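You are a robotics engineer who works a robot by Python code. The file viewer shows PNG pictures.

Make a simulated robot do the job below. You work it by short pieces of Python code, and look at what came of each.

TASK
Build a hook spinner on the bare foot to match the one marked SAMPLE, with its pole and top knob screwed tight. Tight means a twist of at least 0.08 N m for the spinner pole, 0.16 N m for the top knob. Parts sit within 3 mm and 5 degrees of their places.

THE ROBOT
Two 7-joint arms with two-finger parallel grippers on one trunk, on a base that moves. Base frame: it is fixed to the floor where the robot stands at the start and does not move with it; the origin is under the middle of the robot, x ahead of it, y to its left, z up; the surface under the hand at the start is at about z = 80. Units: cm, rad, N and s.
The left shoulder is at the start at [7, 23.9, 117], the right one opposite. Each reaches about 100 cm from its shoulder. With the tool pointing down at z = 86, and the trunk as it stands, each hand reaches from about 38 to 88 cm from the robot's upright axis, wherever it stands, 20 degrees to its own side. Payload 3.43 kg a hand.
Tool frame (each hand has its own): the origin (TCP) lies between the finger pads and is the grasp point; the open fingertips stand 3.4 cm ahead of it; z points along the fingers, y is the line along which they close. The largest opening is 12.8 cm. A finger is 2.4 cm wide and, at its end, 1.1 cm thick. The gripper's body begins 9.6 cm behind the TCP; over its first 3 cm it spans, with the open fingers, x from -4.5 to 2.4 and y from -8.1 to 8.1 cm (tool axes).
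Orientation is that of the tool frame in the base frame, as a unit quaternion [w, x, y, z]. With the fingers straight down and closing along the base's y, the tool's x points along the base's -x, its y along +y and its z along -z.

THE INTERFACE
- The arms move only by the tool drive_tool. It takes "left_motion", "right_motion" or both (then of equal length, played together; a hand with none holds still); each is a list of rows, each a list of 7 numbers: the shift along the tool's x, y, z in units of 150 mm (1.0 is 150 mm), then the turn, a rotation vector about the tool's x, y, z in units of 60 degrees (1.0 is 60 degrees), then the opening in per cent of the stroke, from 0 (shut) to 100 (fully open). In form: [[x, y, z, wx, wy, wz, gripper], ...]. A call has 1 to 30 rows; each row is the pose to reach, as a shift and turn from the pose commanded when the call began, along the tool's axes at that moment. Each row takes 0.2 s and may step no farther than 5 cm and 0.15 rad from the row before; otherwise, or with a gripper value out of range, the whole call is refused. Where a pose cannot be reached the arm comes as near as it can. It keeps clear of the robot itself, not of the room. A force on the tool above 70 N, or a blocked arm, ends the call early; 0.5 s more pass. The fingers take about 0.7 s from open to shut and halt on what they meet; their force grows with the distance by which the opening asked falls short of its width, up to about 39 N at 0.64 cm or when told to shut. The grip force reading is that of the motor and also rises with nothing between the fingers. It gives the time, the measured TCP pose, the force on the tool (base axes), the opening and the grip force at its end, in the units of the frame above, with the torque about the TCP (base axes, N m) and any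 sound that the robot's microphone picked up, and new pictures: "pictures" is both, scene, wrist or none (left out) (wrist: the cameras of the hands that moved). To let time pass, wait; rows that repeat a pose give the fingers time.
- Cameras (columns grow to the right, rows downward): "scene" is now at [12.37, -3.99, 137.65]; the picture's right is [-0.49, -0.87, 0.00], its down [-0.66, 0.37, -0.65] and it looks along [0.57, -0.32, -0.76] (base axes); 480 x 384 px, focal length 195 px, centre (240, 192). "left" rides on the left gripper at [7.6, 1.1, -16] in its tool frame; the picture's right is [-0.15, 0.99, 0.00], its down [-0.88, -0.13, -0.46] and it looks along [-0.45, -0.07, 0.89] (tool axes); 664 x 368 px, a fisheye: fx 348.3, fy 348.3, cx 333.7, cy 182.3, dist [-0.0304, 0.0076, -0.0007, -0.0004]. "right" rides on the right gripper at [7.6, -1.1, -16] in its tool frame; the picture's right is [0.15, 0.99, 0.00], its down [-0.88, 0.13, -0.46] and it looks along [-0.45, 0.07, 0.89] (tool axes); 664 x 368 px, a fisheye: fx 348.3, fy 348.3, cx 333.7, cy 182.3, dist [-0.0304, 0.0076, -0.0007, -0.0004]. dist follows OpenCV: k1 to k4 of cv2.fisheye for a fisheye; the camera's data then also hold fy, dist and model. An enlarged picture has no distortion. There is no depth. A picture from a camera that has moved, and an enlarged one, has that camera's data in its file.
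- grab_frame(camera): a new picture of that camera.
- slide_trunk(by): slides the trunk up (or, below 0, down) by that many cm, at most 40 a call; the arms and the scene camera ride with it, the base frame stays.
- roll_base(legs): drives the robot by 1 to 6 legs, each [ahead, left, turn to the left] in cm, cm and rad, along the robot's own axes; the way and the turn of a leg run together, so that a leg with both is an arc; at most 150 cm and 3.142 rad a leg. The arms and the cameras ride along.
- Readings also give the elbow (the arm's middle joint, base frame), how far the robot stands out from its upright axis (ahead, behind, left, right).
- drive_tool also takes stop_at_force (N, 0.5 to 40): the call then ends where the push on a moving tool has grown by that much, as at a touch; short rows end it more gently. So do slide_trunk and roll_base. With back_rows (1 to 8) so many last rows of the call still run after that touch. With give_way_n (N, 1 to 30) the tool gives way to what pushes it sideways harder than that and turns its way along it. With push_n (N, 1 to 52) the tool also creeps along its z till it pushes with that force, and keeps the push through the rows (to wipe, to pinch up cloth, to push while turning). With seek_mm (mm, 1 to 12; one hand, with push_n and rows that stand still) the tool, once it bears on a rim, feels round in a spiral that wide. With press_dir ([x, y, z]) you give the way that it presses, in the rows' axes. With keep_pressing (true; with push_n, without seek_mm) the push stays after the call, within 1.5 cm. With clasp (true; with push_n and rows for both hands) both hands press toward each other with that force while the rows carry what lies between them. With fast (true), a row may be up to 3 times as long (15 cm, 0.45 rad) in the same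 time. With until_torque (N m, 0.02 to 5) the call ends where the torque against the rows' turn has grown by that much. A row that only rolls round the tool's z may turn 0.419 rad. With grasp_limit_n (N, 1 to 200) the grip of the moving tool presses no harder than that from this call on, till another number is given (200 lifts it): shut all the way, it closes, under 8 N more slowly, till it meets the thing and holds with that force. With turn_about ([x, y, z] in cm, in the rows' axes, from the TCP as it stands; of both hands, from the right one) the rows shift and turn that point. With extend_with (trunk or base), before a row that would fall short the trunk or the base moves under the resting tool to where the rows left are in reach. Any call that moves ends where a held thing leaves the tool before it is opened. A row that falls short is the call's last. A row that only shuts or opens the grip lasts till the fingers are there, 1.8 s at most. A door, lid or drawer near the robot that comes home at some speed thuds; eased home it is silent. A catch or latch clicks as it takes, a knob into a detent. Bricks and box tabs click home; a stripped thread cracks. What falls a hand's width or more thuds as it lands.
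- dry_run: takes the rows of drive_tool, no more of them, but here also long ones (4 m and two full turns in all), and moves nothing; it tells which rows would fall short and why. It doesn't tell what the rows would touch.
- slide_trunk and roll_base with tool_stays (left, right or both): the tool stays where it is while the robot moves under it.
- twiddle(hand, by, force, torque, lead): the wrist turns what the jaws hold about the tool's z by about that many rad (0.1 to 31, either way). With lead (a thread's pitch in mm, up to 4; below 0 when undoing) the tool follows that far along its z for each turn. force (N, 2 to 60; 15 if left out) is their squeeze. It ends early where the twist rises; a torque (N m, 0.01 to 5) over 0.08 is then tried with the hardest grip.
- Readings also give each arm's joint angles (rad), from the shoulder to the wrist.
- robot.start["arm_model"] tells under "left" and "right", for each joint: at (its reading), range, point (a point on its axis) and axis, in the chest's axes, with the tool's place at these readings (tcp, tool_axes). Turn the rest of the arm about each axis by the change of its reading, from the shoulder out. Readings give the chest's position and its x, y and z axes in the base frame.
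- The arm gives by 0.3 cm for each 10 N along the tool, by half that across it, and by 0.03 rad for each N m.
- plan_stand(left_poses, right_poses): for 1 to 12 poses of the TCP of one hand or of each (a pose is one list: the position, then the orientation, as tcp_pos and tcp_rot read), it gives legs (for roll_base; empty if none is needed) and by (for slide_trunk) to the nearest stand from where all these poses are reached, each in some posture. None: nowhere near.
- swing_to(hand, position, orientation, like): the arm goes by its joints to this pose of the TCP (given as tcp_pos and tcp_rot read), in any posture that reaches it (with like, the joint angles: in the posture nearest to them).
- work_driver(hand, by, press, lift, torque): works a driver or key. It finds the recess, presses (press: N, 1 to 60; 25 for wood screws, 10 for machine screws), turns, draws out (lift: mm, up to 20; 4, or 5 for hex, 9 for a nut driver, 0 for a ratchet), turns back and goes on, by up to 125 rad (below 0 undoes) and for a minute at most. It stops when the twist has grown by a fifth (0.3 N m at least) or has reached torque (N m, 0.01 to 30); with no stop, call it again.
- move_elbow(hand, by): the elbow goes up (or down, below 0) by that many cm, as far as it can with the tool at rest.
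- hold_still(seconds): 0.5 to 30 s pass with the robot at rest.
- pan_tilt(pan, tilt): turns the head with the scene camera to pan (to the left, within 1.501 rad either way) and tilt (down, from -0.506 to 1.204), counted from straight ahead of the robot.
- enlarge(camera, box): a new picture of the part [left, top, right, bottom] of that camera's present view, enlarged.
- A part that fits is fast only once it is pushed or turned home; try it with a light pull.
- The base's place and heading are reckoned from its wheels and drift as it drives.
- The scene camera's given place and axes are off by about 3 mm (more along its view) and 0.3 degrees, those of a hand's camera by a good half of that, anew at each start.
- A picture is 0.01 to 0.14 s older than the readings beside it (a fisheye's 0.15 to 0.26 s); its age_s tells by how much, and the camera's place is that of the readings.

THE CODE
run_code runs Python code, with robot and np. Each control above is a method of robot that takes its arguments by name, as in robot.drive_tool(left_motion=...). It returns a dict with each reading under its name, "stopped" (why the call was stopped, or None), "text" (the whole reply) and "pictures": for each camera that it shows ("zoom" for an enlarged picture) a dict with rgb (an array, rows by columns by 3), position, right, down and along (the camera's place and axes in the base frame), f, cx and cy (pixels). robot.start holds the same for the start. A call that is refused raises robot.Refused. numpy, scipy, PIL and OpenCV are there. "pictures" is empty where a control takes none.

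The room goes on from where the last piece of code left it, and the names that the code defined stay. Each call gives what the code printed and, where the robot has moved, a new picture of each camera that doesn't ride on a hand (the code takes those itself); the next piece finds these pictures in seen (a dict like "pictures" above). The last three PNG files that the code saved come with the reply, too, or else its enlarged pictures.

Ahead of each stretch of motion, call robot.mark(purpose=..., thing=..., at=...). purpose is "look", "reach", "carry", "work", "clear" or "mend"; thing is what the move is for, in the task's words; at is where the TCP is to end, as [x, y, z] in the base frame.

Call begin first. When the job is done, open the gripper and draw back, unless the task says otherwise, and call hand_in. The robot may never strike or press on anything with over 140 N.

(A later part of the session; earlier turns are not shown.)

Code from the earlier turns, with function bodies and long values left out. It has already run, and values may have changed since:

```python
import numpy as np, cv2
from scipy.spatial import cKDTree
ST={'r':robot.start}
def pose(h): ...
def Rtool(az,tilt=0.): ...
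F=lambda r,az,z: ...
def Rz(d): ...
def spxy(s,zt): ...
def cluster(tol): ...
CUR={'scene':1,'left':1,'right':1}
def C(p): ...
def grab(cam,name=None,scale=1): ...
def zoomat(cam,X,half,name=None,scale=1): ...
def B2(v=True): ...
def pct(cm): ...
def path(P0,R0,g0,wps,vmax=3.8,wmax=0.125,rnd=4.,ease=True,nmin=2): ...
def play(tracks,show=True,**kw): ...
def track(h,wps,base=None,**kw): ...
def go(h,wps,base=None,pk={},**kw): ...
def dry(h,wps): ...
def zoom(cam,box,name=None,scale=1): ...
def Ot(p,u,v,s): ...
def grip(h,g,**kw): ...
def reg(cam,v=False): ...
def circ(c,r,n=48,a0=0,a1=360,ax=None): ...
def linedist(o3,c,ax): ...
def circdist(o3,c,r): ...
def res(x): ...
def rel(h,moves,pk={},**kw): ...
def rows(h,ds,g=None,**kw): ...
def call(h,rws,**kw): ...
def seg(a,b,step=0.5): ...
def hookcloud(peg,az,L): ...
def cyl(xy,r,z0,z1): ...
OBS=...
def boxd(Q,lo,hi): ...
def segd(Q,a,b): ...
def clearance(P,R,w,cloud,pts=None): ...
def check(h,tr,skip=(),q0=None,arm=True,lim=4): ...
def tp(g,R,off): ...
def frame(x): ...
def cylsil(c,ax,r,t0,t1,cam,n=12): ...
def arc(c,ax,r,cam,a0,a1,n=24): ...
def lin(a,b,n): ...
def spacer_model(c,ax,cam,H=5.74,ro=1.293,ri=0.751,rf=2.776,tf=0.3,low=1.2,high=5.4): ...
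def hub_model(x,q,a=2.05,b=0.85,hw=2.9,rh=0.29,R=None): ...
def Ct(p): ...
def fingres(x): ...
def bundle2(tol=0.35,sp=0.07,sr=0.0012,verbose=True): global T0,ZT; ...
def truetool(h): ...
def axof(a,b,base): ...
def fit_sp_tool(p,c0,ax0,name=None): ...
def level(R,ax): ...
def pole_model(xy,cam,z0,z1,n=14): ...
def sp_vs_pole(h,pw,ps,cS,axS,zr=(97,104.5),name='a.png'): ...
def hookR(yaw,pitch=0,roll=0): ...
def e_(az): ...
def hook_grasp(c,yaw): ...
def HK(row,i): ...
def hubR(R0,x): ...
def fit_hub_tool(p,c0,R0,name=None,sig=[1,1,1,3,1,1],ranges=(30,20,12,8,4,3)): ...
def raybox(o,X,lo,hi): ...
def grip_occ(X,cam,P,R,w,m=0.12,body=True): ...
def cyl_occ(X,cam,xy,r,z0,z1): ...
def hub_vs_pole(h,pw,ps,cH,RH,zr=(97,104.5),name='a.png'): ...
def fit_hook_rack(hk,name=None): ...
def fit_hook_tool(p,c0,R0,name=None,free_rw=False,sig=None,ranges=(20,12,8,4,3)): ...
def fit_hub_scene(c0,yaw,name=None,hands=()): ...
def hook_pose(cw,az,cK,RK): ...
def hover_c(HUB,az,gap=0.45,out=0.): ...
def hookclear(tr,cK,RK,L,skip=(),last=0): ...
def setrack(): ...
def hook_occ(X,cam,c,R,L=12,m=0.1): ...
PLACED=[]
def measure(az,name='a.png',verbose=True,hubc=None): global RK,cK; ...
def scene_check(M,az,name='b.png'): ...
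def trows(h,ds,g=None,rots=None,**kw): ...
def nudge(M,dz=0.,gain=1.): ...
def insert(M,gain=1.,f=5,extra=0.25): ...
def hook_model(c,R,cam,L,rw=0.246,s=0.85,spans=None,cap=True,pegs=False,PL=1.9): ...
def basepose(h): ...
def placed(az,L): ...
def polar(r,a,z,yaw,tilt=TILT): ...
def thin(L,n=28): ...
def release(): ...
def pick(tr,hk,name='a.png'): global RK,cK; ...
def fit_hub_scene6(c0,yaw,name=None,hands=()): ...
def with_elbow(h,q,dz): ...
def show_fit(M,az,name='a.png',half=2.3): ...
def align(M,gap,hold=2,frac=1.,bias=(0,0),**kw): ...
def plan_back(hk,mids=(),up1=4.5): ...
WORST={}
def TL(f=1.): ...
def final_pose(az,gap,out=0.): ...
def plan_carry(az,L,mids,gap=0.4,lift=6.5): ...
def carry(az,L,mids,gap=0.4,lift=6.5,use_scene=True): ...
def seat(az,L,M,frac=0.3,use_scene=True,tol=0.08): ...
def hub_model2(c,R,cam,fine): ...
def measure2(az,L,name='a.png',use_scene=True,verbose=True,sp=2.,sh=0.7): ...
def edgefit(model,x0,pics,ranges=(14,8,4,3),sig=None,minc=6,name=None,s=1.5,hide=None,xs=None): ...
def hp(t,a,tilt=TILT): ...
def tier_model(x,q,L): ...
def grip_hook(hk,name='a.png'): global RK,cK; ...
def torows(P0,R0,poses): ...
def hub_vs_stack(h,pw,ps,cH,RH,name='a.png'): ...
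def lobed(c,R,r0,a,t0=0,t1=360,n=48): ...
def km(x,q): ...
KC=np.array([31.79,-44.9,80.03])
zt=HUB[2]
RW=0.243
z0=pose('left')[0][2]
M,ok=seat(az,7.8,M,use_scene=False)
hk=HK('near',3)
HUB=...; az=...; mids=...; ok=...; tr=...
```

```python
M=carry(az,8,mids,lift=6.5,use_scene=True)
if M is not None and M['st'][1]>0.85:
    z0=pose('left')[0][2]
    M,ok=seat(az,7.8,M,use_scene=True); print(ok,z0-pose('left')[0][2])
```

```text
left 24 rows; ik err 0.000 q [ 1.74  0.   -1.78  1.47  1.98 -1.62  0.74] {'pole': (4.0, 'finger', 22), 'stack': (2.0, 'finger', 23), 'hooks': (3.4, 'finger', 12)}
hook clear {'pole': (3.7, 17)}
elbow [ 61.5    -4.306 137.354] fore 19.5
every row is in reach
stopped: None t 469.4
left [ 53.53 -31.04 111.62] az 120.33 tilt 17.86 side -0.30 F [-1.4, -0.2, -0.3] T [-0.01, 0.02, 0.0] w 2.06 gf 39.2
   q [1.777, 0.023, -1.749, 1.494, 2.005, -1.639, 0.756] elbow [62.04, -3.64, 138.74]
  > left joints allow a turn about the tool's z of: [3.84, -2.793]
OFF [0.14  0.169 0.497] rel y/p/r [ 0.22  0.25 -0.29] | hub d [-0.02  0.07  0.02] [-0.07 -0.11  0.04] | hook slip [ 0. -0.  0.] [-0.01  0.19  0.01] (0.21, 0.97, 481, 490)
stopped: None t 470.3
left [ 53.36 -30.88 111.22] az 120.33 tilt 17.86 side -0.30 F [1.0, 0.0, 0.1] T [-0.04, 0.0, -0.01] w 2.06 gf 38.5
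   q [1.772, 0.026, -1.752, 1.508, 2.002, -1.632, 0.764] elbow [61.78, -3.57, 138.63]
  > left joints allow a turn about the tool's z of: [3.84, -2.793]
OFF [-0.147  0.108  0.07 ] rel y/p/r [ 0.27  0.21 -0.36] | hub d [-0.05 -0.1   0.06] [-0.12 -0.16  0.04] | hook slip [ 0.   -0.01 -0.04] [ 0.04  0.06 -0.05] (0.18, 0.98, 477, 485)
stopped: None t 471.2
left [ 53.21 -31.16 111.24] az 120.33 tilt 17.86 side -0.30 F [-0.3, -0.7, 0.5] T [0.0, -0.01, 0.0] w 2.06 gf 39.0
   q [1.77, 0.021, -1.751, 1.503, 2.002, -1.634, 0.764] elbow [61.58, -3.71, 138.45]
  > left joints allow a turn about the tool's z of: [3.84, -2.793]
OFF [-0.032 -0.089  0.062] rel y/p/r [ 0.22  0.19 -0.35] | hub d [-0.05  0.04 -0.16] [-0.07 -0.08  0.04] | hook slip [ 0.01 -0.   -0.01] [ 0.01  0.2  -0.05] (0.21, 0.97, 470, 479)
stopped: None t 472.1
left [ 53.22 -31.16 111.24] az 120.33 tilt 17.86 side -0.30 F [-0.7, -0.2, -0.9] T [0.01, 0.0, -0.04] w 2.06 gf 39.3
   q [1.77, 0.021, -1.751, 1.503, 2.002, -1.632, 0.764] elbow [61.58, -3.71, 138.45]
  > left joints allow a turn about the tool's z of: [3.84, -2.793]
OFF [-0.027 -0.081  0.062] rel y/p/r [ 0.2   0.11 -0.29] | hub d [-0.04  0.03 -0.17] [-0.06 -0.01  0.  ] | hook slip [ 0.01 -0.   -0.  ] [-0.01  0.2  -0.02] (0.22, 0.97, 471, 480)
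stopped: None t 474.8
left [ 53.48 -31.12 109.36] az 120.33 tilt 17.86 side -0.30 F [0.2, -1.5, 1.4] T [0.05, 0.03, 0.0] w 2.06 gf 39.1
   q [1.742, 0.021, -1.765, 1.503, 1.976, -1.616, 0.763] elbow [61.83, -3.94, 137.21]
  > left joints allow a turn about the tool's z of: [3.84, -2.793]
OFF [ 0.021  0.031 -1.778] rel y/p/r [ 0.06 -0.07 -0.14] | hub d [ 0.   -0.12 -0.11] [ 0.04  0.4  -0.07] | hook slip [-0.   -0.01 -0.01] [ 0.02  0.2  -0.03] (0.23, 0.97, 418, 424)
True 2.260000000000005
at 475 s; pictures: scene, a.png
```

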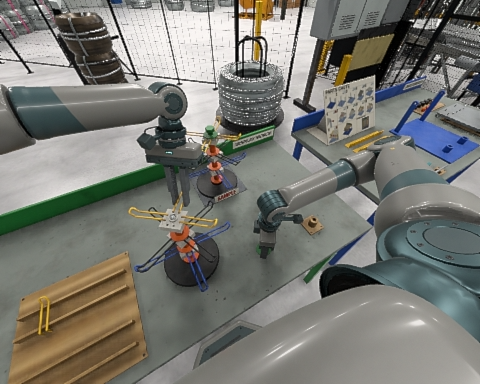

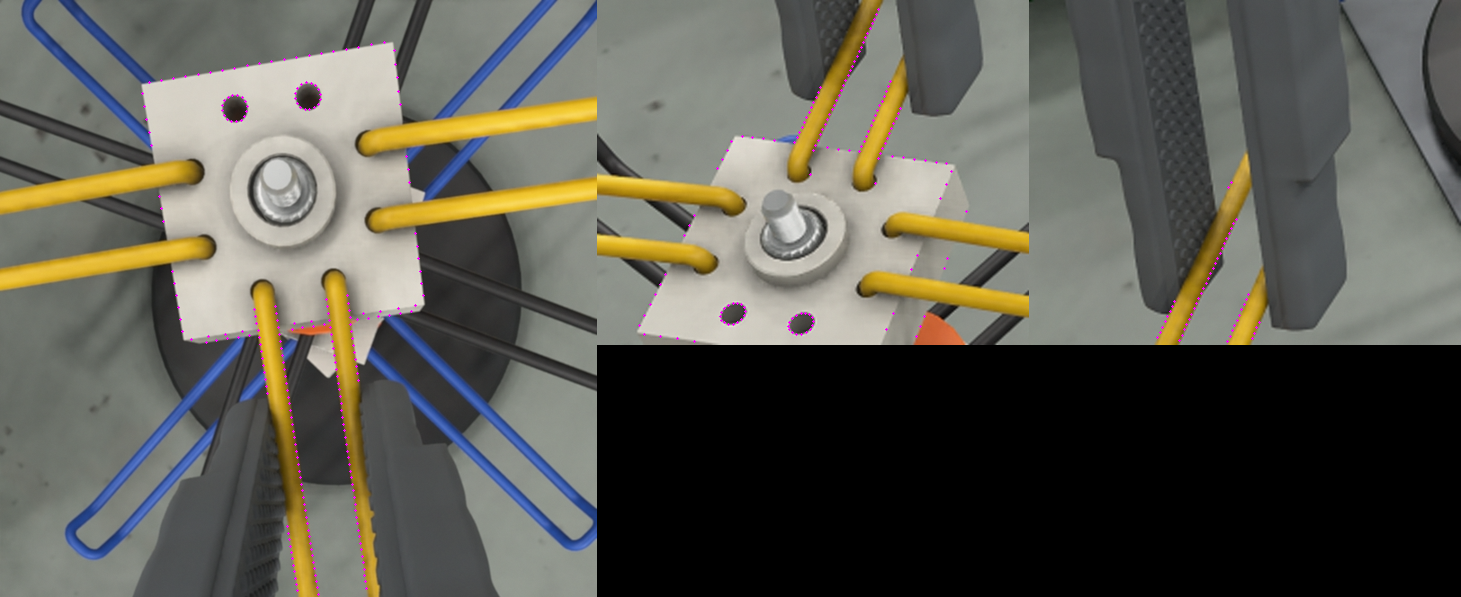

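```python
release(); placed(az,8)
hk=HK('far',4)
tr,ok=plan_back(hk,[polar(9,-20,116,-46),polar(12,45,115.5,-30),polar(30,62,103,-21)],up1=5.5); print(ok); print(np.round([w[0] for w in tr[2]],1))
if ok and WORST['hooks']>1.3:
    print(pick(tr,hk))
    CUR['scene']=max(CUR.values())+1
    HUB,HUBR=fit_hub_scene6(HUB[:3],HUB[3],name='b.png')
    az=HUB[3]-270
    mids=[(F(33,60,zt-10),-68),(F(23,50,zt+1),-125),(F(15,55,zt+6.5),-175),(F(8,85,zt+6.3),-220)]
    tr,ok=plan_carry(az,8,mids,0.4,6.5); print(ok); print(np.round([w[0] for w in tr[2]],1))
```

```text
stopped: None t 475.9
left [ 53.44 -31.12 109.17] az 120.30 tilt 17.97 side -0.11 F [0.5, 0.8, 0.0] T [-0.01, -0.02, -0.03] w 3.59 gf 0.0
   q [1.742, 0.017, -1.766, 1.503, 1.972, -1.616, 0.764] elbow [61.84, -4.06, 137.09]
  > left joints allow a turn about the tool's z of: [3.84, -2.793]
left 23 rows; ik err 0.000 q [ 1.45  0.97 -2.03  1.61  1.67 -1.27  0.6 ] {'stack': (2.3, 'finger', 0), 'rack': (0.7, 'finger', 20), 'hooks': (0.7, 'finger', 0)}
mid-path {'rack': 2.7, 'hooks': 3.0}
every row is in reach
True
[[ 53.4 -31.1 110.7]
 [ 53.6 -31.  113.4]
 [ 55.5 -30.  115.3]
 [ 57.8 -28.  115.8]
 [ 58.5 -24.6 115.8]
 [ 58.6 -20.5 115.7]
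 [ 58.8 -16.7 114.9]
 [ 59.7 -13.3 113. ]
 [ 60.7 -10.  110.8]
 [ 61.7  -6.8 108.5]
 [ 62.7  -3.5 106.3]
 [ 63.7  -0.3 104. ]
 [ 64.9   2.9 101.7]
 [ 66.1   5.9  99.4]
 [ 67.4   9.   97. ]
 [ 68.6  12.1  94.7]
 [ 69.7  14.6  91.7]
 [ 69.7  14.8  89.4]
 [ 69.7  14.8  88.4]
 [ 69.7  14.8  87.5]
 [ 69.7  14.8  86.7]
 [ 69.7  14.8  86. ]
 [ 69.7  14.8  85.6]]
stopped: None t 481.7
left [69.71 14.65 85.51] az 158.69 tilt 17.87 side -0.20 F [-0.3, 0.0, -0.6] T [-0.01, 0.01, 0.02] w 3.59 gf 0.1
   q [1.477, 0.974, -2.053, 1.637, 1.677, -1.26, 0.613] elbow [59.89, 35.68, 125.86]
  > left joints allow a turn about the tool's z of: [3.491, -2.443]
at [-0.019 -0.14  -0.104]
stopped: None t 482.2
left [69.77 14.59 85.36] az 158.70 tilt 17.85 side -0.32 F [0.4, 0.4, 0.0] T [-0.02, -0.01, 0.01] w 2.09 gf 38.7
   q [1.475, 0.97, -2.053, 1.635, 1.679, -1.262, 0.613] elbow [59.83, 35.51, 126.31]
  > left joints allow a turn about the tool's z of: [3.491, -2.443]
hook in tool [ 3.901 -0.024  3.681  0.14   0.124 -0.002  0.246] (0.22, 1.0, 115, 115)
True
hub [ 50.144 -25.354 106.955] yaw 30.28 lean toward az -59 by 3.40 (0.07, 1.0, 64, 64)
left 36 rows; ik err 0.000 q [ 1.77  0.38 -1.7   2.42  1.38 -1.34 -1.75] {'pole': (3.9, 'finger', 31), 'stack': (2.0, 'finger', 35), 'hooks': (3.5, 'finger', 35)}
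hook clear {'pole': (2.2, 29), 'stack': (3.1, 29), 'hooks': (2.8, 15)}
elbow [ 65.382  11.267 137.805] fore 20.5
every row is in reach
True
[[ 69.8  14.5  87. ]
 [ 69.8  14.5  89.9]
 [ 69.6  13.1  92.3]
 [ 69.4  10.4  93.9]
 [ 69.2   7.8  95.1]
 [ 69.    5.2  96.3]
 [ 68.7   2.6  97.5]
 [ 68.4   0.3  98.7]
 [ 67.9  -1.7 100. ]
 [ 67.1  -3.4 101.6]
 [ 66.2  -4.9 103.1]
 [ 65.3  -6.3 104.6]
 [ 64.5  -7.7 106.1]
 [ 63.6  -9.2 107.6]
 [ 62.8 -10.3 108.9]
 [ 61.8 -11.2 110. ]
 [ 60.6 -11.8 111.1]
 [ 59.2 -12.3 112.2]
 [ 57.9 -12.6 113. ]
 [ 56.6 -12.8 113.9]
 [ 55.4 -13.1 114.6]
 [ 54.2 -13.3 115.1]
 [ 53.  -13.5 115.4]
 [ 51.7 -13.7 115.6]
 [ 50.5 -13.8 115.6]
 [ 49.1 -14.  115.6]
 [ 47.9 -14.5 115.4]
 [ 47.2 -15.3 115.2]
 [ 46.8 -16.3 115. ]
 [ 46.5 -18.5 114.2]
 [ 46.6 -19.2 113.5]
 [ 46.8 -19.6 112.5]
 [ 46.7 -19.6 112.2]
 [ 46.7 -19.6 112. ]
 [ 46.7 -19.6 112. ]]
at 482 s; pictures: scene, a.png, b.png
```

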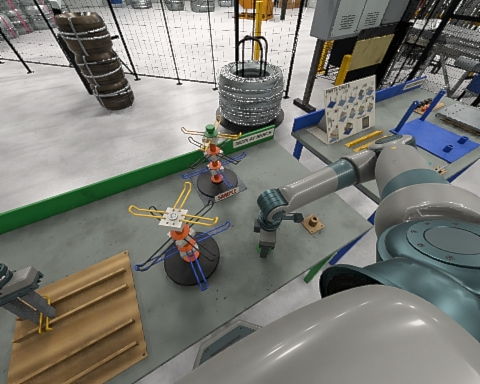

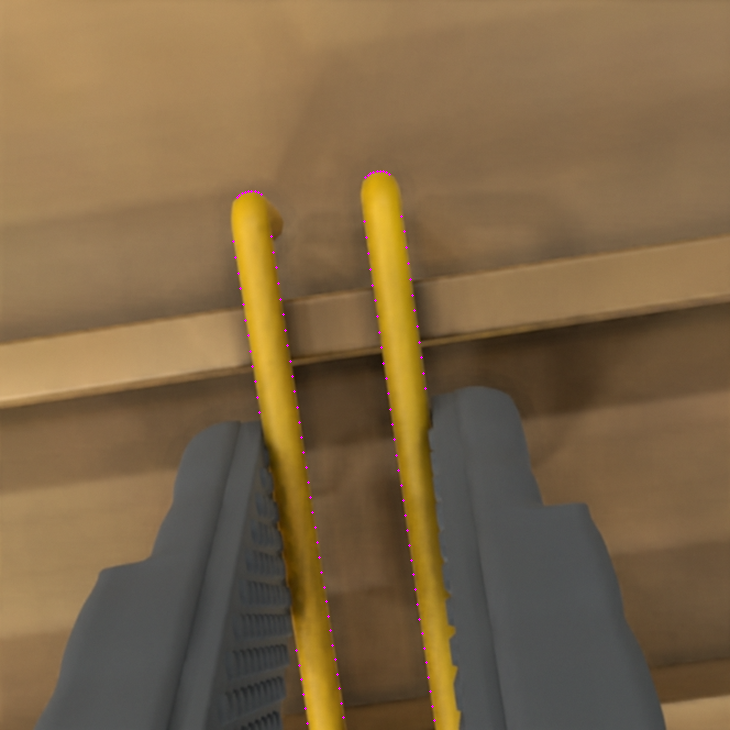

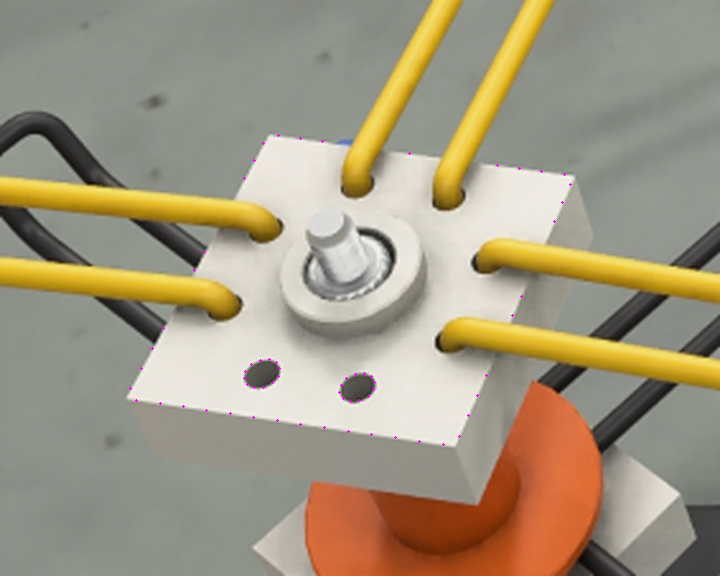

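```python
mids=[(F(33,60,zt-9),-68),(F(23.5,52,zt+2.5),-125),(F(15,57,zt+6.5),-175),(F(8,87,zt+6.3),-220)]
M=carry(az,8,mids,lift=6.5,use_scene=False)
```

```text
left 36 rows; ik err 0.000 q [ 1.76  0.38 -1.69  2.42  1.38 -1.35 -1.75] {'pole': (3.9, 'finger', 31), 'stack': (2.0, 'finger', 35), 'hooks': (3.5, 'finger', 35)}
hook clear {'pole': (2.3, 29), 'stack': (3.1, 29), 'hooks': (3.2, 29)}
elbow [ 65.432  11.282 137.529] fore 20.5
every row is in reach
stopped: None t 490.8
left [ 46.75 -19.52 111.91] az 300.15 tilt 16.02 side -0.07 F [0.5, 1.1, -0.2] T [0.01, -0.01, 0.01] w 2.09 gf 39.1
   q [1.801, 0.387, -1.644, 2.426, 1.442, -1.367, -1.747] elbow [65.0, 11.59, 139.08]
  > left joints allow a turn about the tool's z of: [1.222, -4.712]
OFF [-0.052  0.001  0.288] rel y/p/r [ 0.24  1.74 -0.19] | hub d [0.01 0.04 0.06] [-0.07 -0.27 -0.02] | hook slip [ 0.    0.   -0.01] [ 0.01  0.   -0.01] (0.24, 0.99, 202, 203)
at 491 s; pictures: scene, a.png
```

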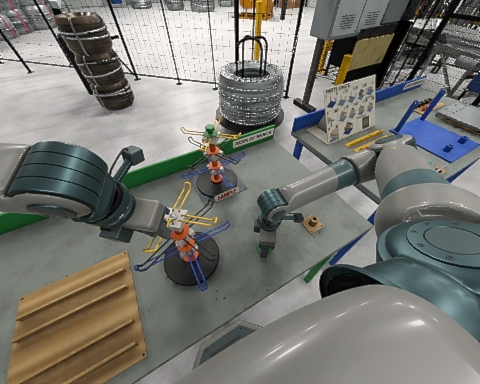

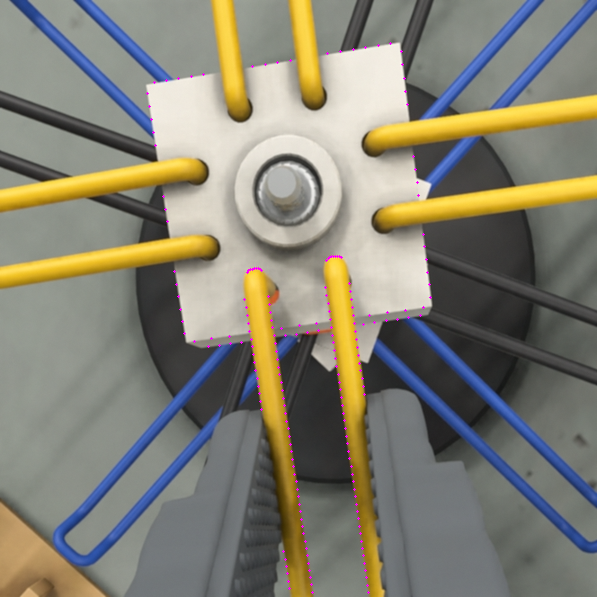

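```python
z0=pose('left')[0][2]
robot.mark(purpose='work',thing='yellow hook',at=[*map(float,pose('left')[0]-[0,0,2.1])])
r=insert(M,f=4,extra=0.15,gain=1.0); M=measure2(az,7.8,sp=1.,use_scene=False,sh=2); print(z0-pose('left')[0][2])
```

```text
stopped: None t 494.0
left [ 46.67 -19.33 109.63] az 300.13 tilt 16.07 side 0.03 F [0.9, -1.3, -0.3] T [-0.07, -0.07, -0.02] w 2.09 gf 39.1
   q [1.759, 0.386, -1.681, 2.442, 1.37, -1.365, -1.724] elbow [65.47, 11.46, 137.56]
  > left joints allow a turn about the tool's z of: [1.222, -4.887]
OFF [ 0.09  -0.059 -1.426] rel y/p/r [ 0.13 -4.73  0.26] | hub d [-0.18  0.07  0.26] [ 0.02  6.43 -0.4 ] | hook slip [-0.05  0.01 -0.01] [-0.05  0.04  0.02] (0.33, 0.91, 208, 217)
2.280000000000001
at 494 s; pictures: scene, a.png
```

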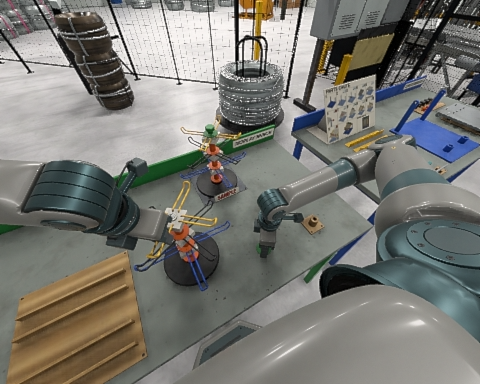

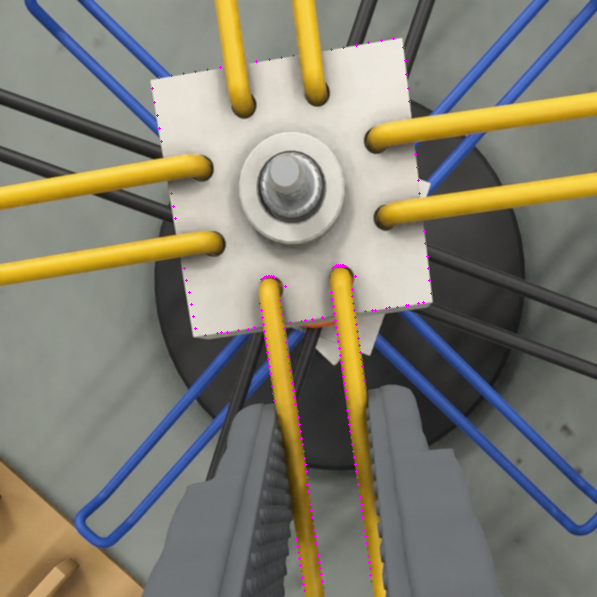

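```python
release(); placed(az,8)
P0,R0=basepose('left')
Pe=np.array([61,0,115.]); Re=Rtool(315,15)
tr=track('left',[(P0+[0,0,5.8],R0,28),(Pe,Re,28)],base=(P0,R0),rnd=3.,vmax=4.3)
check('left',tr,lim=5); t=dry('left',[(w[0],w[1]) for w in thin(tr[2])]); print(t); print(np.round([w[0] for w in tr[2]],1))
if t.startswith('every'):
    robot.mark(purpose='clear',thing='yellow hook',at=[*map(float,Pe)])
    r=play({'left':tr})
CUR['scene']=max(CUR.values())+1
HUB,HUBR=fit_hub_scene6(HUB[:3],HUB[3],name='b.png')
def knob_model(c,R,cam,H=3.12,r0=1.535,a=0.072,rf=2.794,tf=0.3,span=135):
    up=R[:,2]
    return [arc(c+tf*up,up,rf,cam,-span,span,60),lobed(c+H*up,R,r0,a,n=72)]
def knob_in_tool(c0,R0,name='a.png',sig=[.3,.3,.3,5,.3,.3,.1,.03],H=3.12):
    Pt,Rt=truetool('right'); p=zoomat('right',Pt+Rt@c0+[0,0,1.5],4.5); q=Ct(p); w=ST['r']['right_grip_width']
    def model(x,q): return knob_model(c0+x[:3],hubR(R0,x[3:6]),q['position'],H=H+x[6],r0=1.535+x[7],span=120)
    def hide(x,q,X): return grip_occ(X,q['position'],np.zeros(3),np.eye(3),w+0.1,m=0.1)
    x,st=edgefit(model,np.zeros(8),[(p['rgb'],q)],ranges=(16,8,4,3),sig=sig,name=name,s=1.2,hide=hide,minc=2.5)
    print('knob in tool',c0+x[:3],'rot',x[3:6],'dH,dr',x[6:],st); return c0+x[:3],hubR(R0,x[3:6]),x,st
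Pt,Rt=truetool('right')
cN,RN,x,st=knob_in_tool(Rt.T@(KC-Pt),Rt.T@Rz(30.7)); print('prior',Rt.T@(KC-Pt),'base',Pt+Rt@cN)
```

```text
stopped: None t 494.7
left [ 46.64 -19.21 109.58] az 300.13 tilt 16.07 side 0.03 F [0.4, -0.2, 0.0] T [0.03, 0.03, 0.0] w 3.58 gf 0.1
   q [1.759, 0.387, -1.681, 2.442, 1.37, -1.365, -1.724] elbow [65.47, 11.46, 137.56]
  > left joints allow a turn about the tool's z of: [1.222, -4.887]
left 9 rows; ik err 0.000 q [ 1.86  1.04 -1.65  2.37  1.58 -1.42 -2.21] {'pole': (4.5, 'finger', 0), 'stack': (2.8, 'finger', 0), 'hooks': (0.8, 'finger', 0)}
every row is in reach
[[ 46.6 -19.2 111.1]
 [ 46.7 -19.1 114. ]
 [ 48.5 -16.7 115.4]
 [ 51.  -13.3 115.3]
 [ 53.6  -9.9 115.2]
 [ 56.1  -6.5 115.1]
 [ 58.7  -3.1 115.1]
 [ 60.4  -0.9 115. ]
 [ 61.    0.  115. ]]
stopped: None t 497.7
left [ 61.11   0.15 115.09] az 314.68 tilt 14.94 side -0.01 F [0.2, 0.0, 0.2] T [-0.02, -0.02, -0.03] w 3.58 gf 0.1
   q [1.857, 1.045, -1.646, 2.388, 1.583, -1.426, -2.213] elbow [57.76, 38.29, 136.64]
  > left joints allow a turn about the tool's z of: [0.698, -5.061]
hub [ 50.085 -25.283 106.925] yaw 30.32 lean toward az 39 by 0.15 (0.09, 1.0, 44, 44)
knob in tool [ 0.01  -0.055  4.354] rot [-0.161  0.093  0.186] dH,dr [0.15  0.016] (0.45, 0.67, 110, 132)
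prior [ 0.051 -0.142  4.377] base [ 31.78  -44.804  80.052]
at 498 s; pictures: scene, b.png, a.png
```

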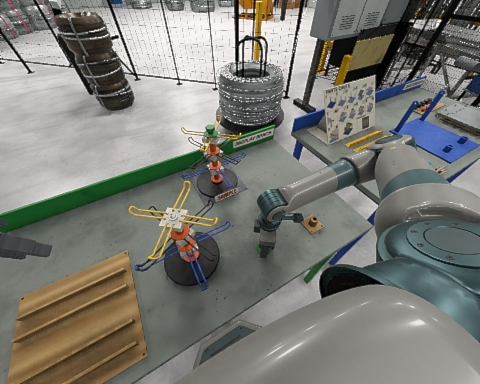

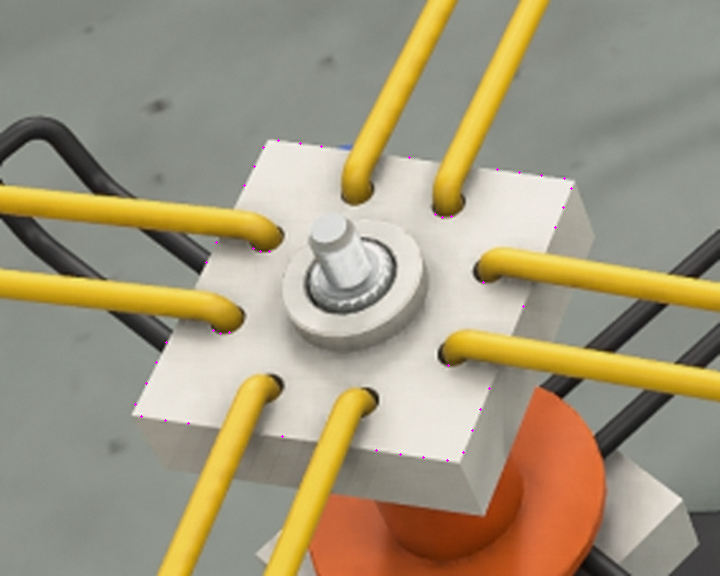

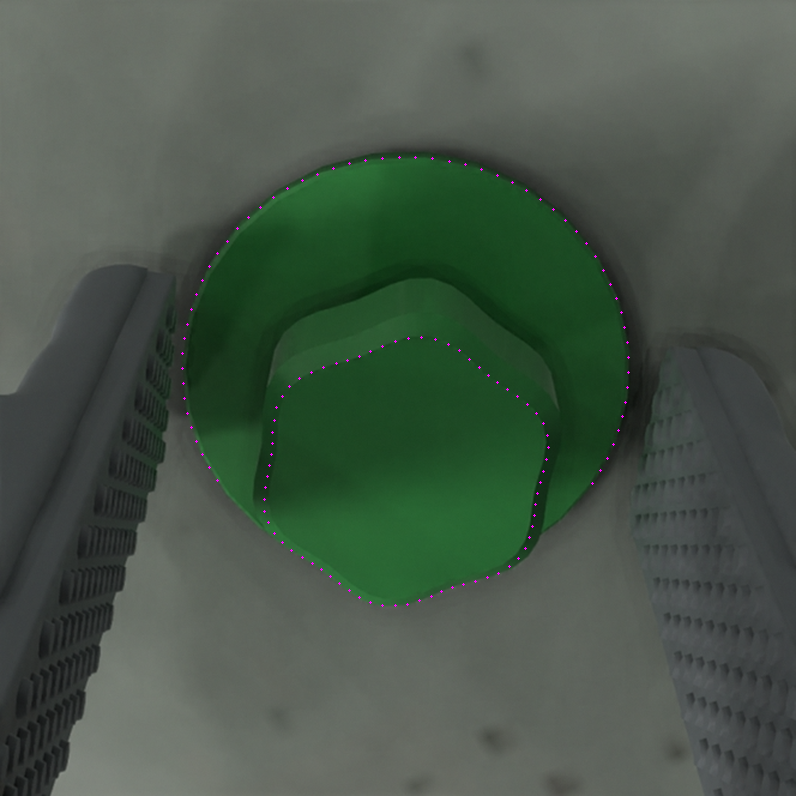

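```python
robot.mark(purpose='reach',thing='top knob',at=[*map(float,pose('right')[0])])
r=grip('right',0,grasp_limit_n=25)
cN,RN,x,st=knob_in_tool(cN*[1,0,1],RN,H=3.2,sig=[.3,.1,.1,5,.5,.5,.1,.03])
OBS.pop('knob',None)
P0,R0=basepose('right'); Re=Rtool(210.7,0); AX=np.array([50.1,-25.29])
Pe=np.r_[AX,109.45]-Re@cN
wp=[(P0+[0,0,5.0],R0,0),(np.array([36.,-45.0,98.]),Re,0),(F(19,-118,115.5),Re,0),(F(5,-112,117.5),Re,0),(Pe+[0,0,1.2],Re,0)]
trR=track('right',wp,base=(P0,R0),rnd=4.,vmax=4.2); trR[2].extend([(Pe+[0,0,z],Re,0) for z in (0.5,0.1,0,0,0)])
check('right',(0,0,[(P,R,27) for P,R,g in trR[2]]),lim=6)
print({n:round(min(cKDTree(cc).query(circ(P+R@cN,2.8,24))[0].min() for P,R,g in trR[2][:-7]),1) for n,cc in OBS.items()})
print(dry('right',[(w[0],w[1]) for w in thin(trR[2])])); print(np.round([w[0] for w in trR[2]],1))
```

```text
stopped: None t 498.9
right [ 31.75 -44.88  84.19] az 210.96 tilt -0.00 side 0.00 F [-0.5, 0.3, -0.5] T [-0.01, -0.02, -0.04] w 3.35 gf 23.1
   q [1.033, 1.031, -1.719, 2.349, 0.932, -1.353, 0.503] elbow [12.9, -71.6, 117.29]
  > right joints allow a turn about the tool's z of: [2.618, -3.84]
knob in tool [-0.001  0.033  4.295] rot [0.231 0.082 0.875] dH,dr [0.074 0.01 ] (0.46, 0.71, 85, 103)
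right 20 rows; ik err 0.000 q [ 1.64  0.37 -1.45  2.08  1.71 -1.67  0.81] {'pole': (1.7, 'finger', 19), 'stack': (3.7, 'finger', 17), 'hooks': (3.1, 'finger', 17)}
{'sample': np.float64(17.1), 'pole': np.float64(3.2), 'wall': np.float64(47.5), 'holder': np.float64(18.7), 'stack': np.float64(5.7), 'rack': np.float64(96.7), 'hooks': np.float64(4.4)}
every row is in reach
[[ 31.8 -44.9  85.7]
 [ 31.9 -44.9  88.3]
 [ 33.3 -44.9  92.3]
 [ 35.1 -44.9  96.1]
 [ 36.5 -44.6  99.9]
 [ 37.7 -44.  103.7]
 [ 38.8 -43.4 107.6]
 [ 40.  -42.7 111.5]
 [ 41.3 -41.5 114.6]
 [ 43.1 -38.7 116. ]
 [ 45.1 -35.2 116.6]
 [ 47.3 -31.5 117.1]
 [ 48.9 -28.2 116.5]
 [ 49.8 -26.2 115.4]
 [ 50.1 -25.3 114.9]
 [ 50.1 -25.3 114.2]
 [ 50.1 -25.3 113.8]
 [ 50.1 -25.3 113.7]
 [ 50.1 -25.3 113.7]
 [ 50.1 -25.3 113.7]]
at 499 s; pictures: scene, a.png
```

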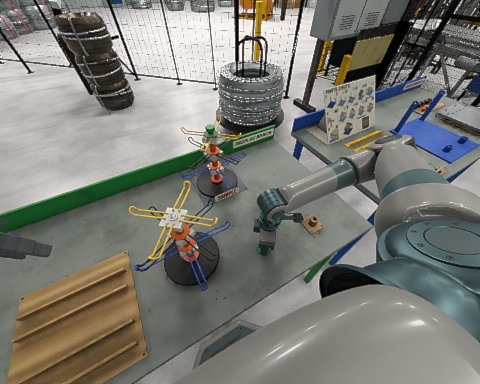

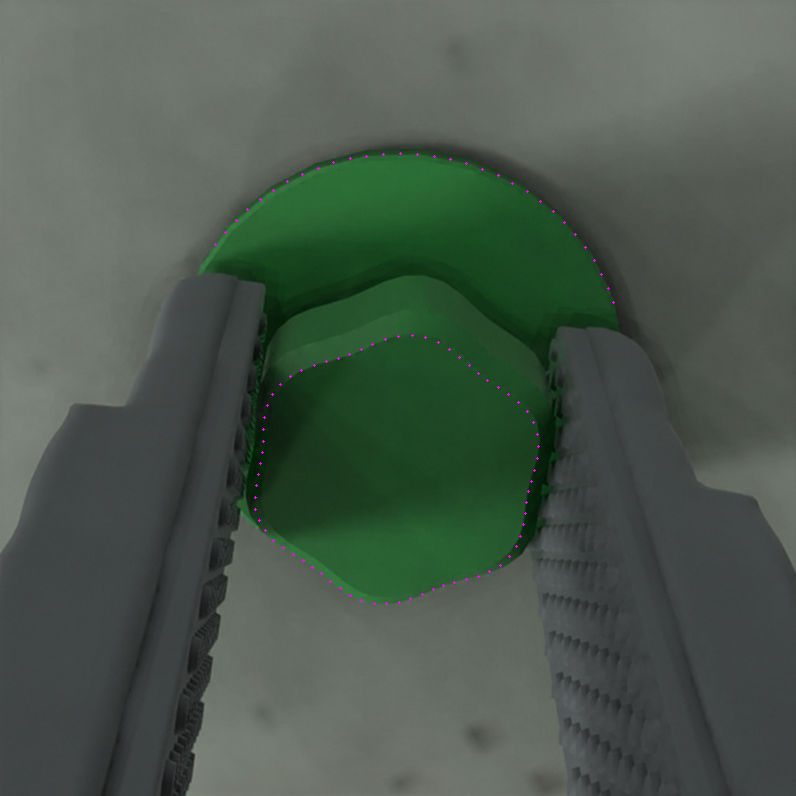

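```python
robot.mark(purpose='carry',thing='top knob',at=[*map(float,Pe-[0,0,1.3])])
r=play({'right':trR}); CUR['scene']=max(CUR.values())+1
def knob_vs_hub(name='a.png',zc=108.8):
    Pt,Rt=truetool('right'); c=Pt+Rt@cN; R0=Rt@RN; w=ST['r']['right_grip_width']
    pw=zoomat('right',[*AX,zc],5.5); ps=zoomat('scene',[*AX,zc],5); qw=C(pw); qs=C(ps)
    def model(x,q):
        cam=q['position']; R=hubR(R0,x[3:6])
        if q is qs:
            d=x[9:12]; return knob_model(c+x[:3]+x[6:9]-d,R,cam,H=3.25,r0=1.545,span=130)+[arc(c+x[:3]+x[6:9]-d,R[:,2],2.794,cam,-70,70,30)]+hub_model2(HUB[:3]-d,HUBR,cam,False)
        return knob_model(c+x[:3],R,cam,H=3.27,r0=1.545,span=120)+[arc(c+x[:3],R[:,2],2.794,cam,-50,50,30)]+hub_model2(HUB[:3]-x[6:9],HUBR,cam,False)
    def hide(x,q,X):
        cam=q['position']; hid=grip_occ(X,cam,Pt,Rt,w+0.1,m=0.25 if q is qs else 0.1)
        low=cyl_occ(X,cam,c[:2],2.9,c[2],c[2]+0.3)|cyl_occ(X,cam,c[:2],1.9,c[2]+1.2,c[2]+3.2)|cyl_occ(X,cam,AX,1.35,HUB[2],HUB[2]+0.65)
        for a in PLACED: low|=hook_occ(X,cam,HUB[:3]+2.05*e_(a)+[0,0,.25],Rz(a))
        hid[162:]|=low[162:]; hid[:60]|=cyl_occ(X[:60],cam,c[:2],1.9,c[2]+1.2,c[2]+3.2); return hid
    x,st=edgefit(model,np.zeros(12),[(pw['rgb'],qw),(ps['rgb'],qs)],ranges=(10,6,4,3),sig=[.04,.04,.04,1,.7,.7,.1,.1,.1,.03,.03,.03],name=name,s=1.1,hide=hide,minc=3)
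    R=hubR(R0,x[3:6]); cc=c+x[:3]+x[6:9]; print('fit',cc,'raw',c,'slip',x[:6],'cam',x[6:9],x[9:12],st,'OFFSET',cc[:2]-HUB[:2],'lean',np.degrees(R[:2,2])); return cc,R
c,R=knob_vs_hub()
```

```text
stopped: None t 503.7
right [ 50.05 -25.59 113.83] az 210.38 tilt -0.11 side -0.03 F [-0.1, -0.5, 0.6] T [-0.01, -0.01, -0.03] w 3.35 gf 23.1
   q [1.658, 0.372, -1.442, 2.093, 1.716, -1.667, 0.834] elbow [39.6, -57.44, 134.05]
  > right joints allow a turn about the tool's z of: [2.269, -3.84]
fit [ 50.18  -25.346 109.709] raw [ 50.13  -25.507 109.753] slip [ 0.014 -0.009  0.012  0.012 -0.323 -0.318] cam [ 0.035  0.17  -0.056] [0.042 0.067 0.027] (0.5, 0.57, 232, 280) OFFSET [ 0.095 -0.063] lean [ 0.153 -0.747]
at 504 s; pictures: scene, a.png
```

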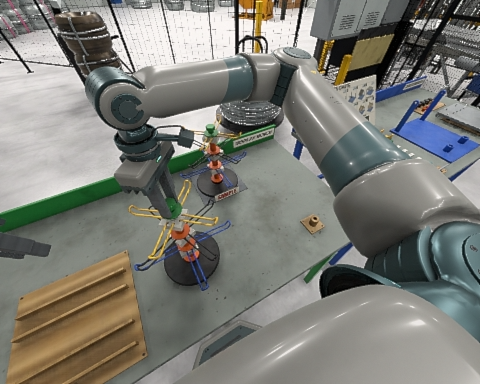

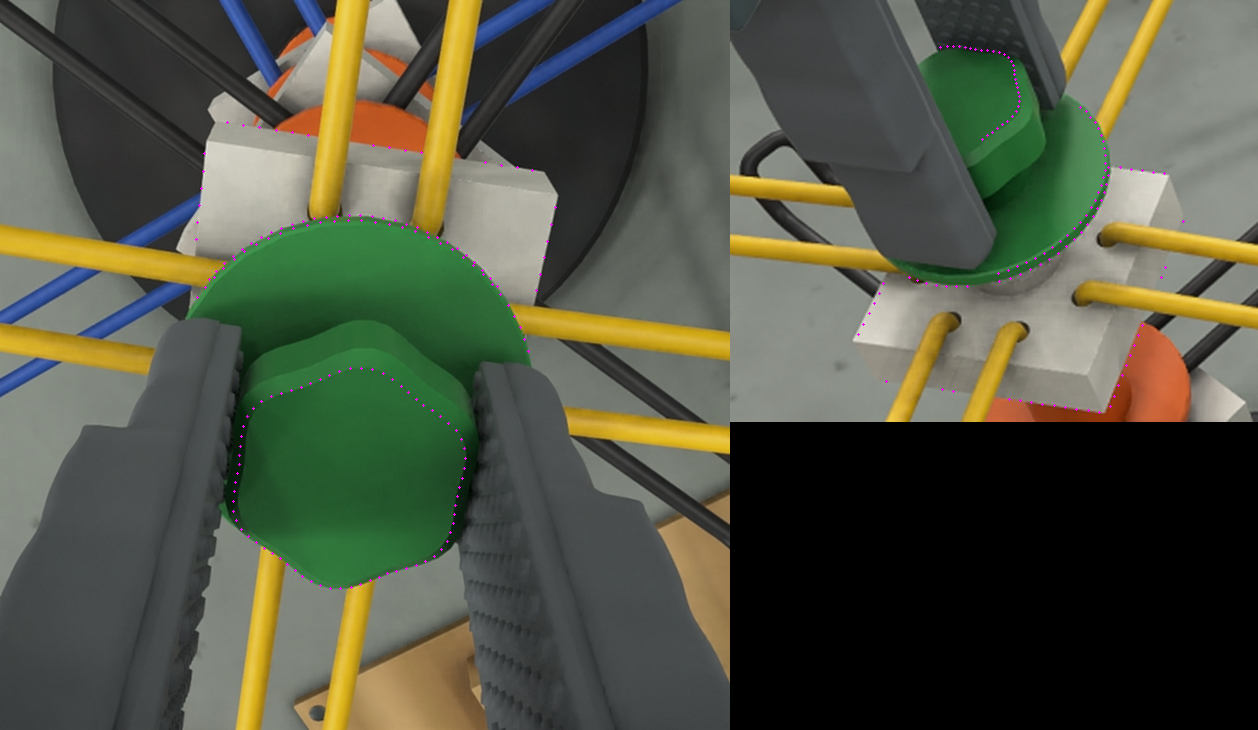

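```python
def knob_vs_hub(name='a.png',zc=108.8,geo=(0.3,3.2,2.8,1.55,0.072),free=True,s=1.5):
    Pt,Rt=truetool('right'); c=Pt+Rt@cN; R0=Rt@RN; w=ST['r']['right_grip_width']
    pw=zoomat('right',[*AX,zc],5.0); ps=zoomat('scene',[*AX,zc],4.5); qw=C(pw); qs=C(ps)
    def model(x,q):
        cam=q['position']; R=hubR(R0,x[3:6]); tf,H,rf,r0,a=np.array(geo)+x[12:17]; up=R[:,2]
        if q is qs: cc=c+x[:3]+x[6:9]-x[9:12]; hc=HUB[:3]-x[9:12]; sp=60
        else: cc=c+x[:3]; hc=HUB[:3]-x[6:9]; sp=45
        return [arc(cc+tf*up,up,rf,cam,95,140,20),arc(cc+tf*up,up,rf,cam,-140,-95,20),lobed(cc+H*up,R,r0,a,n=72),arc(cc,up,rf,cam,-sp-15,sp+15,50)]+hub_model2(hc,hubR(HUBR,x[17:20]),cam,True)
    def hide(x,q,X):
        cam=q['position']; hid=grip_occ(X,cam,Pt,Rt,w+0.1,m=0.15 if q is qs else 0.1)
        low=cyl_occ(X,cam,c[:2],2.95,c[2]-0.1,c[2]+0.4)|cyl_occ(X,cam,c[:2],1.9,c[2]+1.2,c[2]+3.2)|cyl_occ(X,cam,AX,1.35,HUB[2],HUB[2]+0.65)
        for a in PLACED: low|=hook_occ(X,cam,HUB[:3]+2.05*e_(a)+[0,0,.25],Rz(a))
        hid[162:]|=low[162:]; hid[:40]|=cyl_occ(X[:40],cam,c[:2],1.9,c[2]+1.2,c[2]+3.2); return hid
    g=[.05,.1,.03,.03,.02] if free else [1e-3]*5
    x,st=edgefit(model,np.zeros(20),[(pw['rgb'],qw),(ps['rgb'],qs)],ranges=(10,6,4,3),sig=[.04,.04,.06,1,.3,.3,.15,.15,.15,.1,.1,.1]+g+[1,.3,.3],name=name,s=s,hide=hide,minc=3)
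    R=hubR(R0,x[3:6]); cc=c+x[:3]+x[6:9]; print('fit',cc,'raw',c,'slip',x[:6],'cam',x[6:9],x[9:12],'geo',np.array(geo)+x[12:17],'hubrot',x[17:],st,'OFFSET',cc[:2]-HUB[:2],'lean',np.degrees(R[:2,2])); return cc,R
c,R=knob_vs_hub()
```

```text
fit [ 50.18  -25.346 109.763] raw [ 50.13  -25.507 109.753] slip [-0.    -0.015  0.091 -0.196  0.393 -0.2  ] cam [ 0.051  0.176 -0.081] [0.043 0.116 0.105] geo [0.325 3.149 2.794 1.552 0.081] hubrot [ 0.058 -0.196  0.026] (0.31, 0.71, 240, 299) OFFSET [ 0.096 -0.063] lean [ 0.832 -0.488]
at 504 s; pictures: a.png
```

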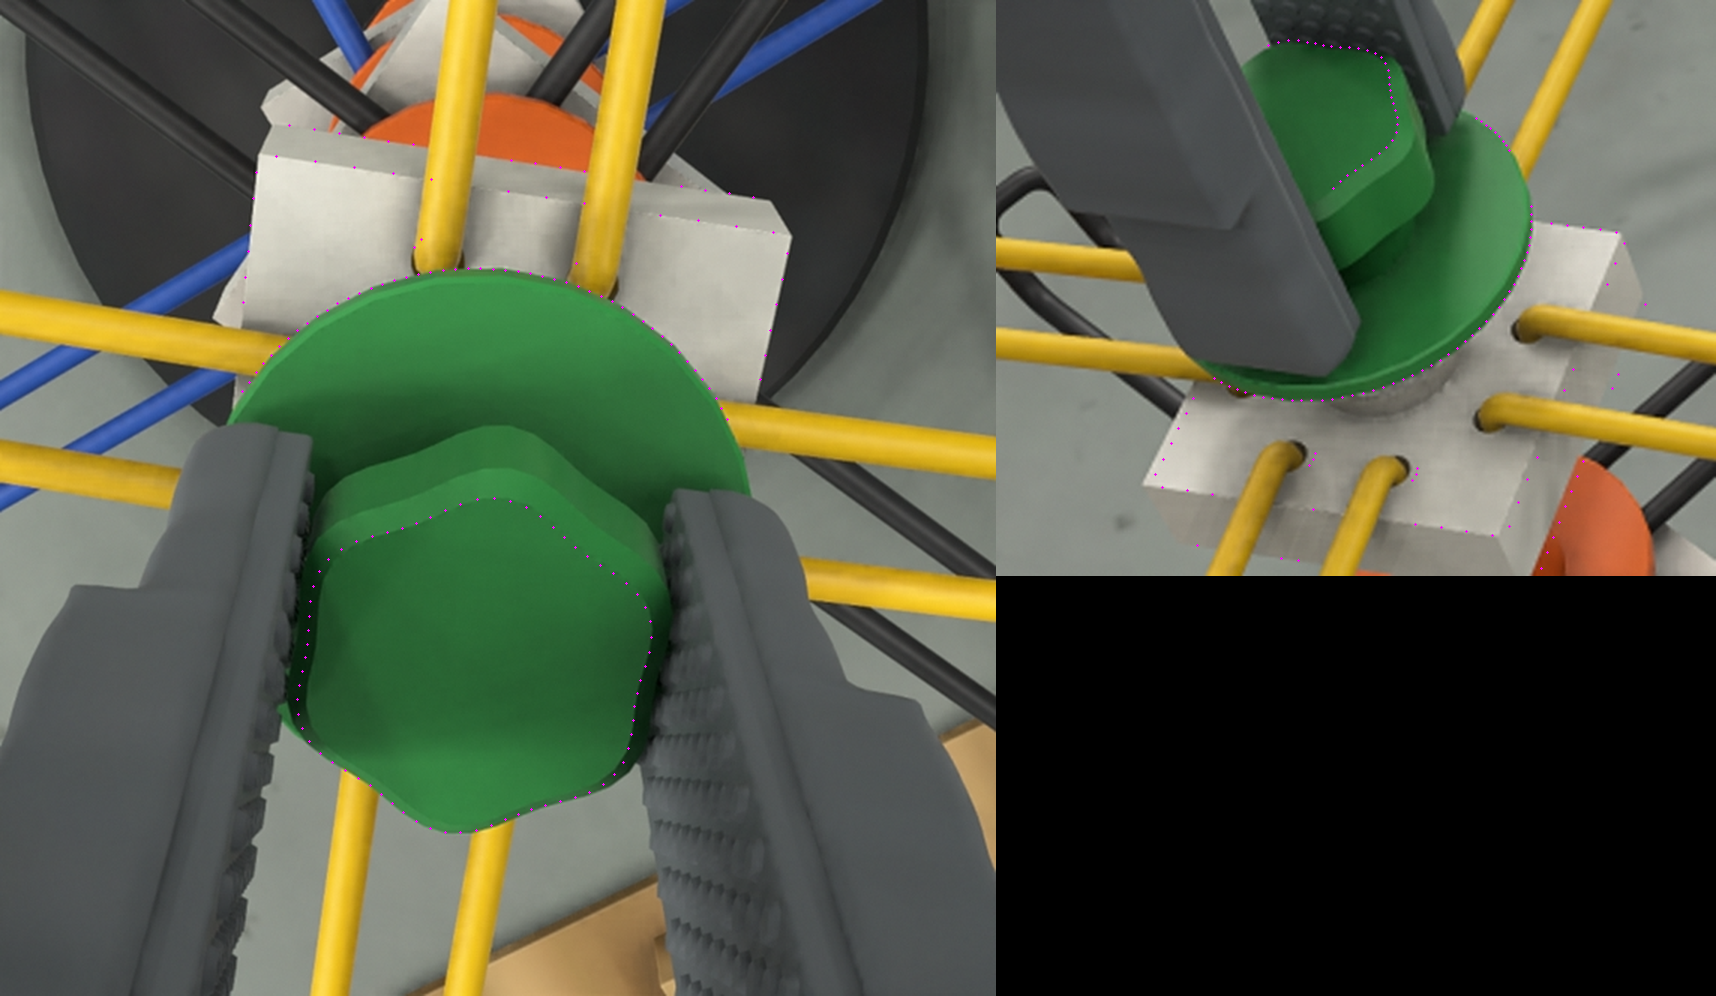

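```python
def knob_vs_hub(name='a.png',zc=108.8,geo=(0.3,3.2,2.8,1.55,0.075),s=1.5):
    Pt,Rt=truetool('right'); c=Pt+Rt@cN; R0=Rt@RN; w=ST['r']['right_grip_width']
    pw=zoomat('right',[*AX,zc],5.0); ps=zoomat('scene',[*AX,zc],5.0); qw=C(pw); qs=C(ps)
    def hid_hub(X,cam,m):
        low=grip_occ(X,cam,Pt,Rt,w+0.1,m=m)|cyl_occ(X,cam,c[:2],3.05,c[2]-0.15,c[2]+0.45)|cyl_occ(X,cam,c[:2],1.9,c[2]+1.2,c[2]+3.2)|cyl_occ(X,cam,AX,1.35,HUB[2],HUB[2]+0.65)
        for a in PLACED: low|=hook_occ(X,cam,HUB[:3]+2.05*e_(a)+[0,0,.25],Rz(a))
        return low
    def wires(hc,cam):
        o=[]
        for a in PLACED: o+=hook_model(hc+2.05*e_(a)+[0,0,.25],Rz(a),cam,8,RW,spans=[(0.5,1.2,2)],cap=False)
        return o
    # stage 1: each camera's own shift from the hub alone
    sh=[]
    for p,q in((pw,qw),(ps,qs)):
        x,st=edgefit(lambda x,q:hub_model2(HUB[:3]-x,HUBR,q['position'],False),np.zeros(3),[(p['rgb'],q)],ranges=(18,10,5,3),sig=[.15,.15,.15],hide=lambda x,q,X:hid_hub(X,q['position'],0.2),minc=8); sh.append(x); print('shift',x,st)
    def model(x,q):
        cam=q['position']; R=hubR(R0,x[3:6]); tf,H,rf,r0,a=np.array(geo)+x[12:17]; up=R[:,2]
        if q is qs: cc=c+x[:3]+x[6:9]-x[9:12]; hc=HUB[:3]-x[9:12]; sp=60
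        else: cc=c+x[:3]; hc=HUB[:3]-x[6:9]; sp=45
        return [arc(cc+tf*up,up,rf,cam,95,140,20),arc(cc+tf*up,up,rf,cam,-140,-95,20),lobed(cc+H*up,R,r0,a,n=72),arc(cc,up,rf,cam,-sp-15,sp+15,50)]+hub_model2(hc,hubR(HUBR,x[17:20]),cam,True)
    def hide(x,q,X):
        cam=q['position']; hid=grip_occ(X,cam,Pt,Rt,w+0.1,m=0.2 if q is qs else 0.1)
        hid[162:]|=hid_hub(X[162:],cam,0.1); hid[:40]|=cyl_occ(X[:40],cam,c[:2],1.9,c[2]+1.2,c[2]+3.2); return hid
    xs=np.zeros(20); xs[6:9]=sh[0]; xs[9:12]=sh[1]
    x,st=edgefit(model,np.zeros(20),[(pw['rgb'],qw),(ps['rgb'],qs)],ranges=(10,6,4,3),sig=[.04,.04,.06,1,.3,.3,.15,.15,.15,.15,.15,.15,.05,.1,.03,.03,.02,1,.3,.3],name=name,s=s,hide=hide,minc=3,xs=xs)
    R=hubR(R0,x[3:6]); cc=c+x[:3]+x[6:9]; print('fit',cc,'raw',c,'slip',x[:6],'cam',x[6:9],x[9:12],'geo',np.array(geo)+x[12:17],'hubrot',x[17:],st,'OFFSET',cc[:2]-HUB[:2],'lean',np.degrees(R[:2,2])); return cc,R
c,R=knob_vs_hub()
```

```text
shift [ 0.044  0.176 -0.077] (0.09, 0.85, 22, 26)
shift [-0.016  0.018  0.01 ] (0.14, 0.89, 31, 35)
fit [ 50.183 -25.344 109.765] raw [ 50.13  -25.507 109.753] slip [ 0.003 -0.013  0.089 -0.149  0.384 -0.195] cam [ 0.05   0.176 -0.077] [0.012 0.116 0.137] geo [0.335 3.143 2.797 1.552 0.082] hubrot [ 0.035 -0.187 -0.044] (0.27, 0.74, 244, 299) OFFSET [ 0.098 -0.061] lean [ 0.826 -0.496]
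at 504 s; pictures: a.png
```

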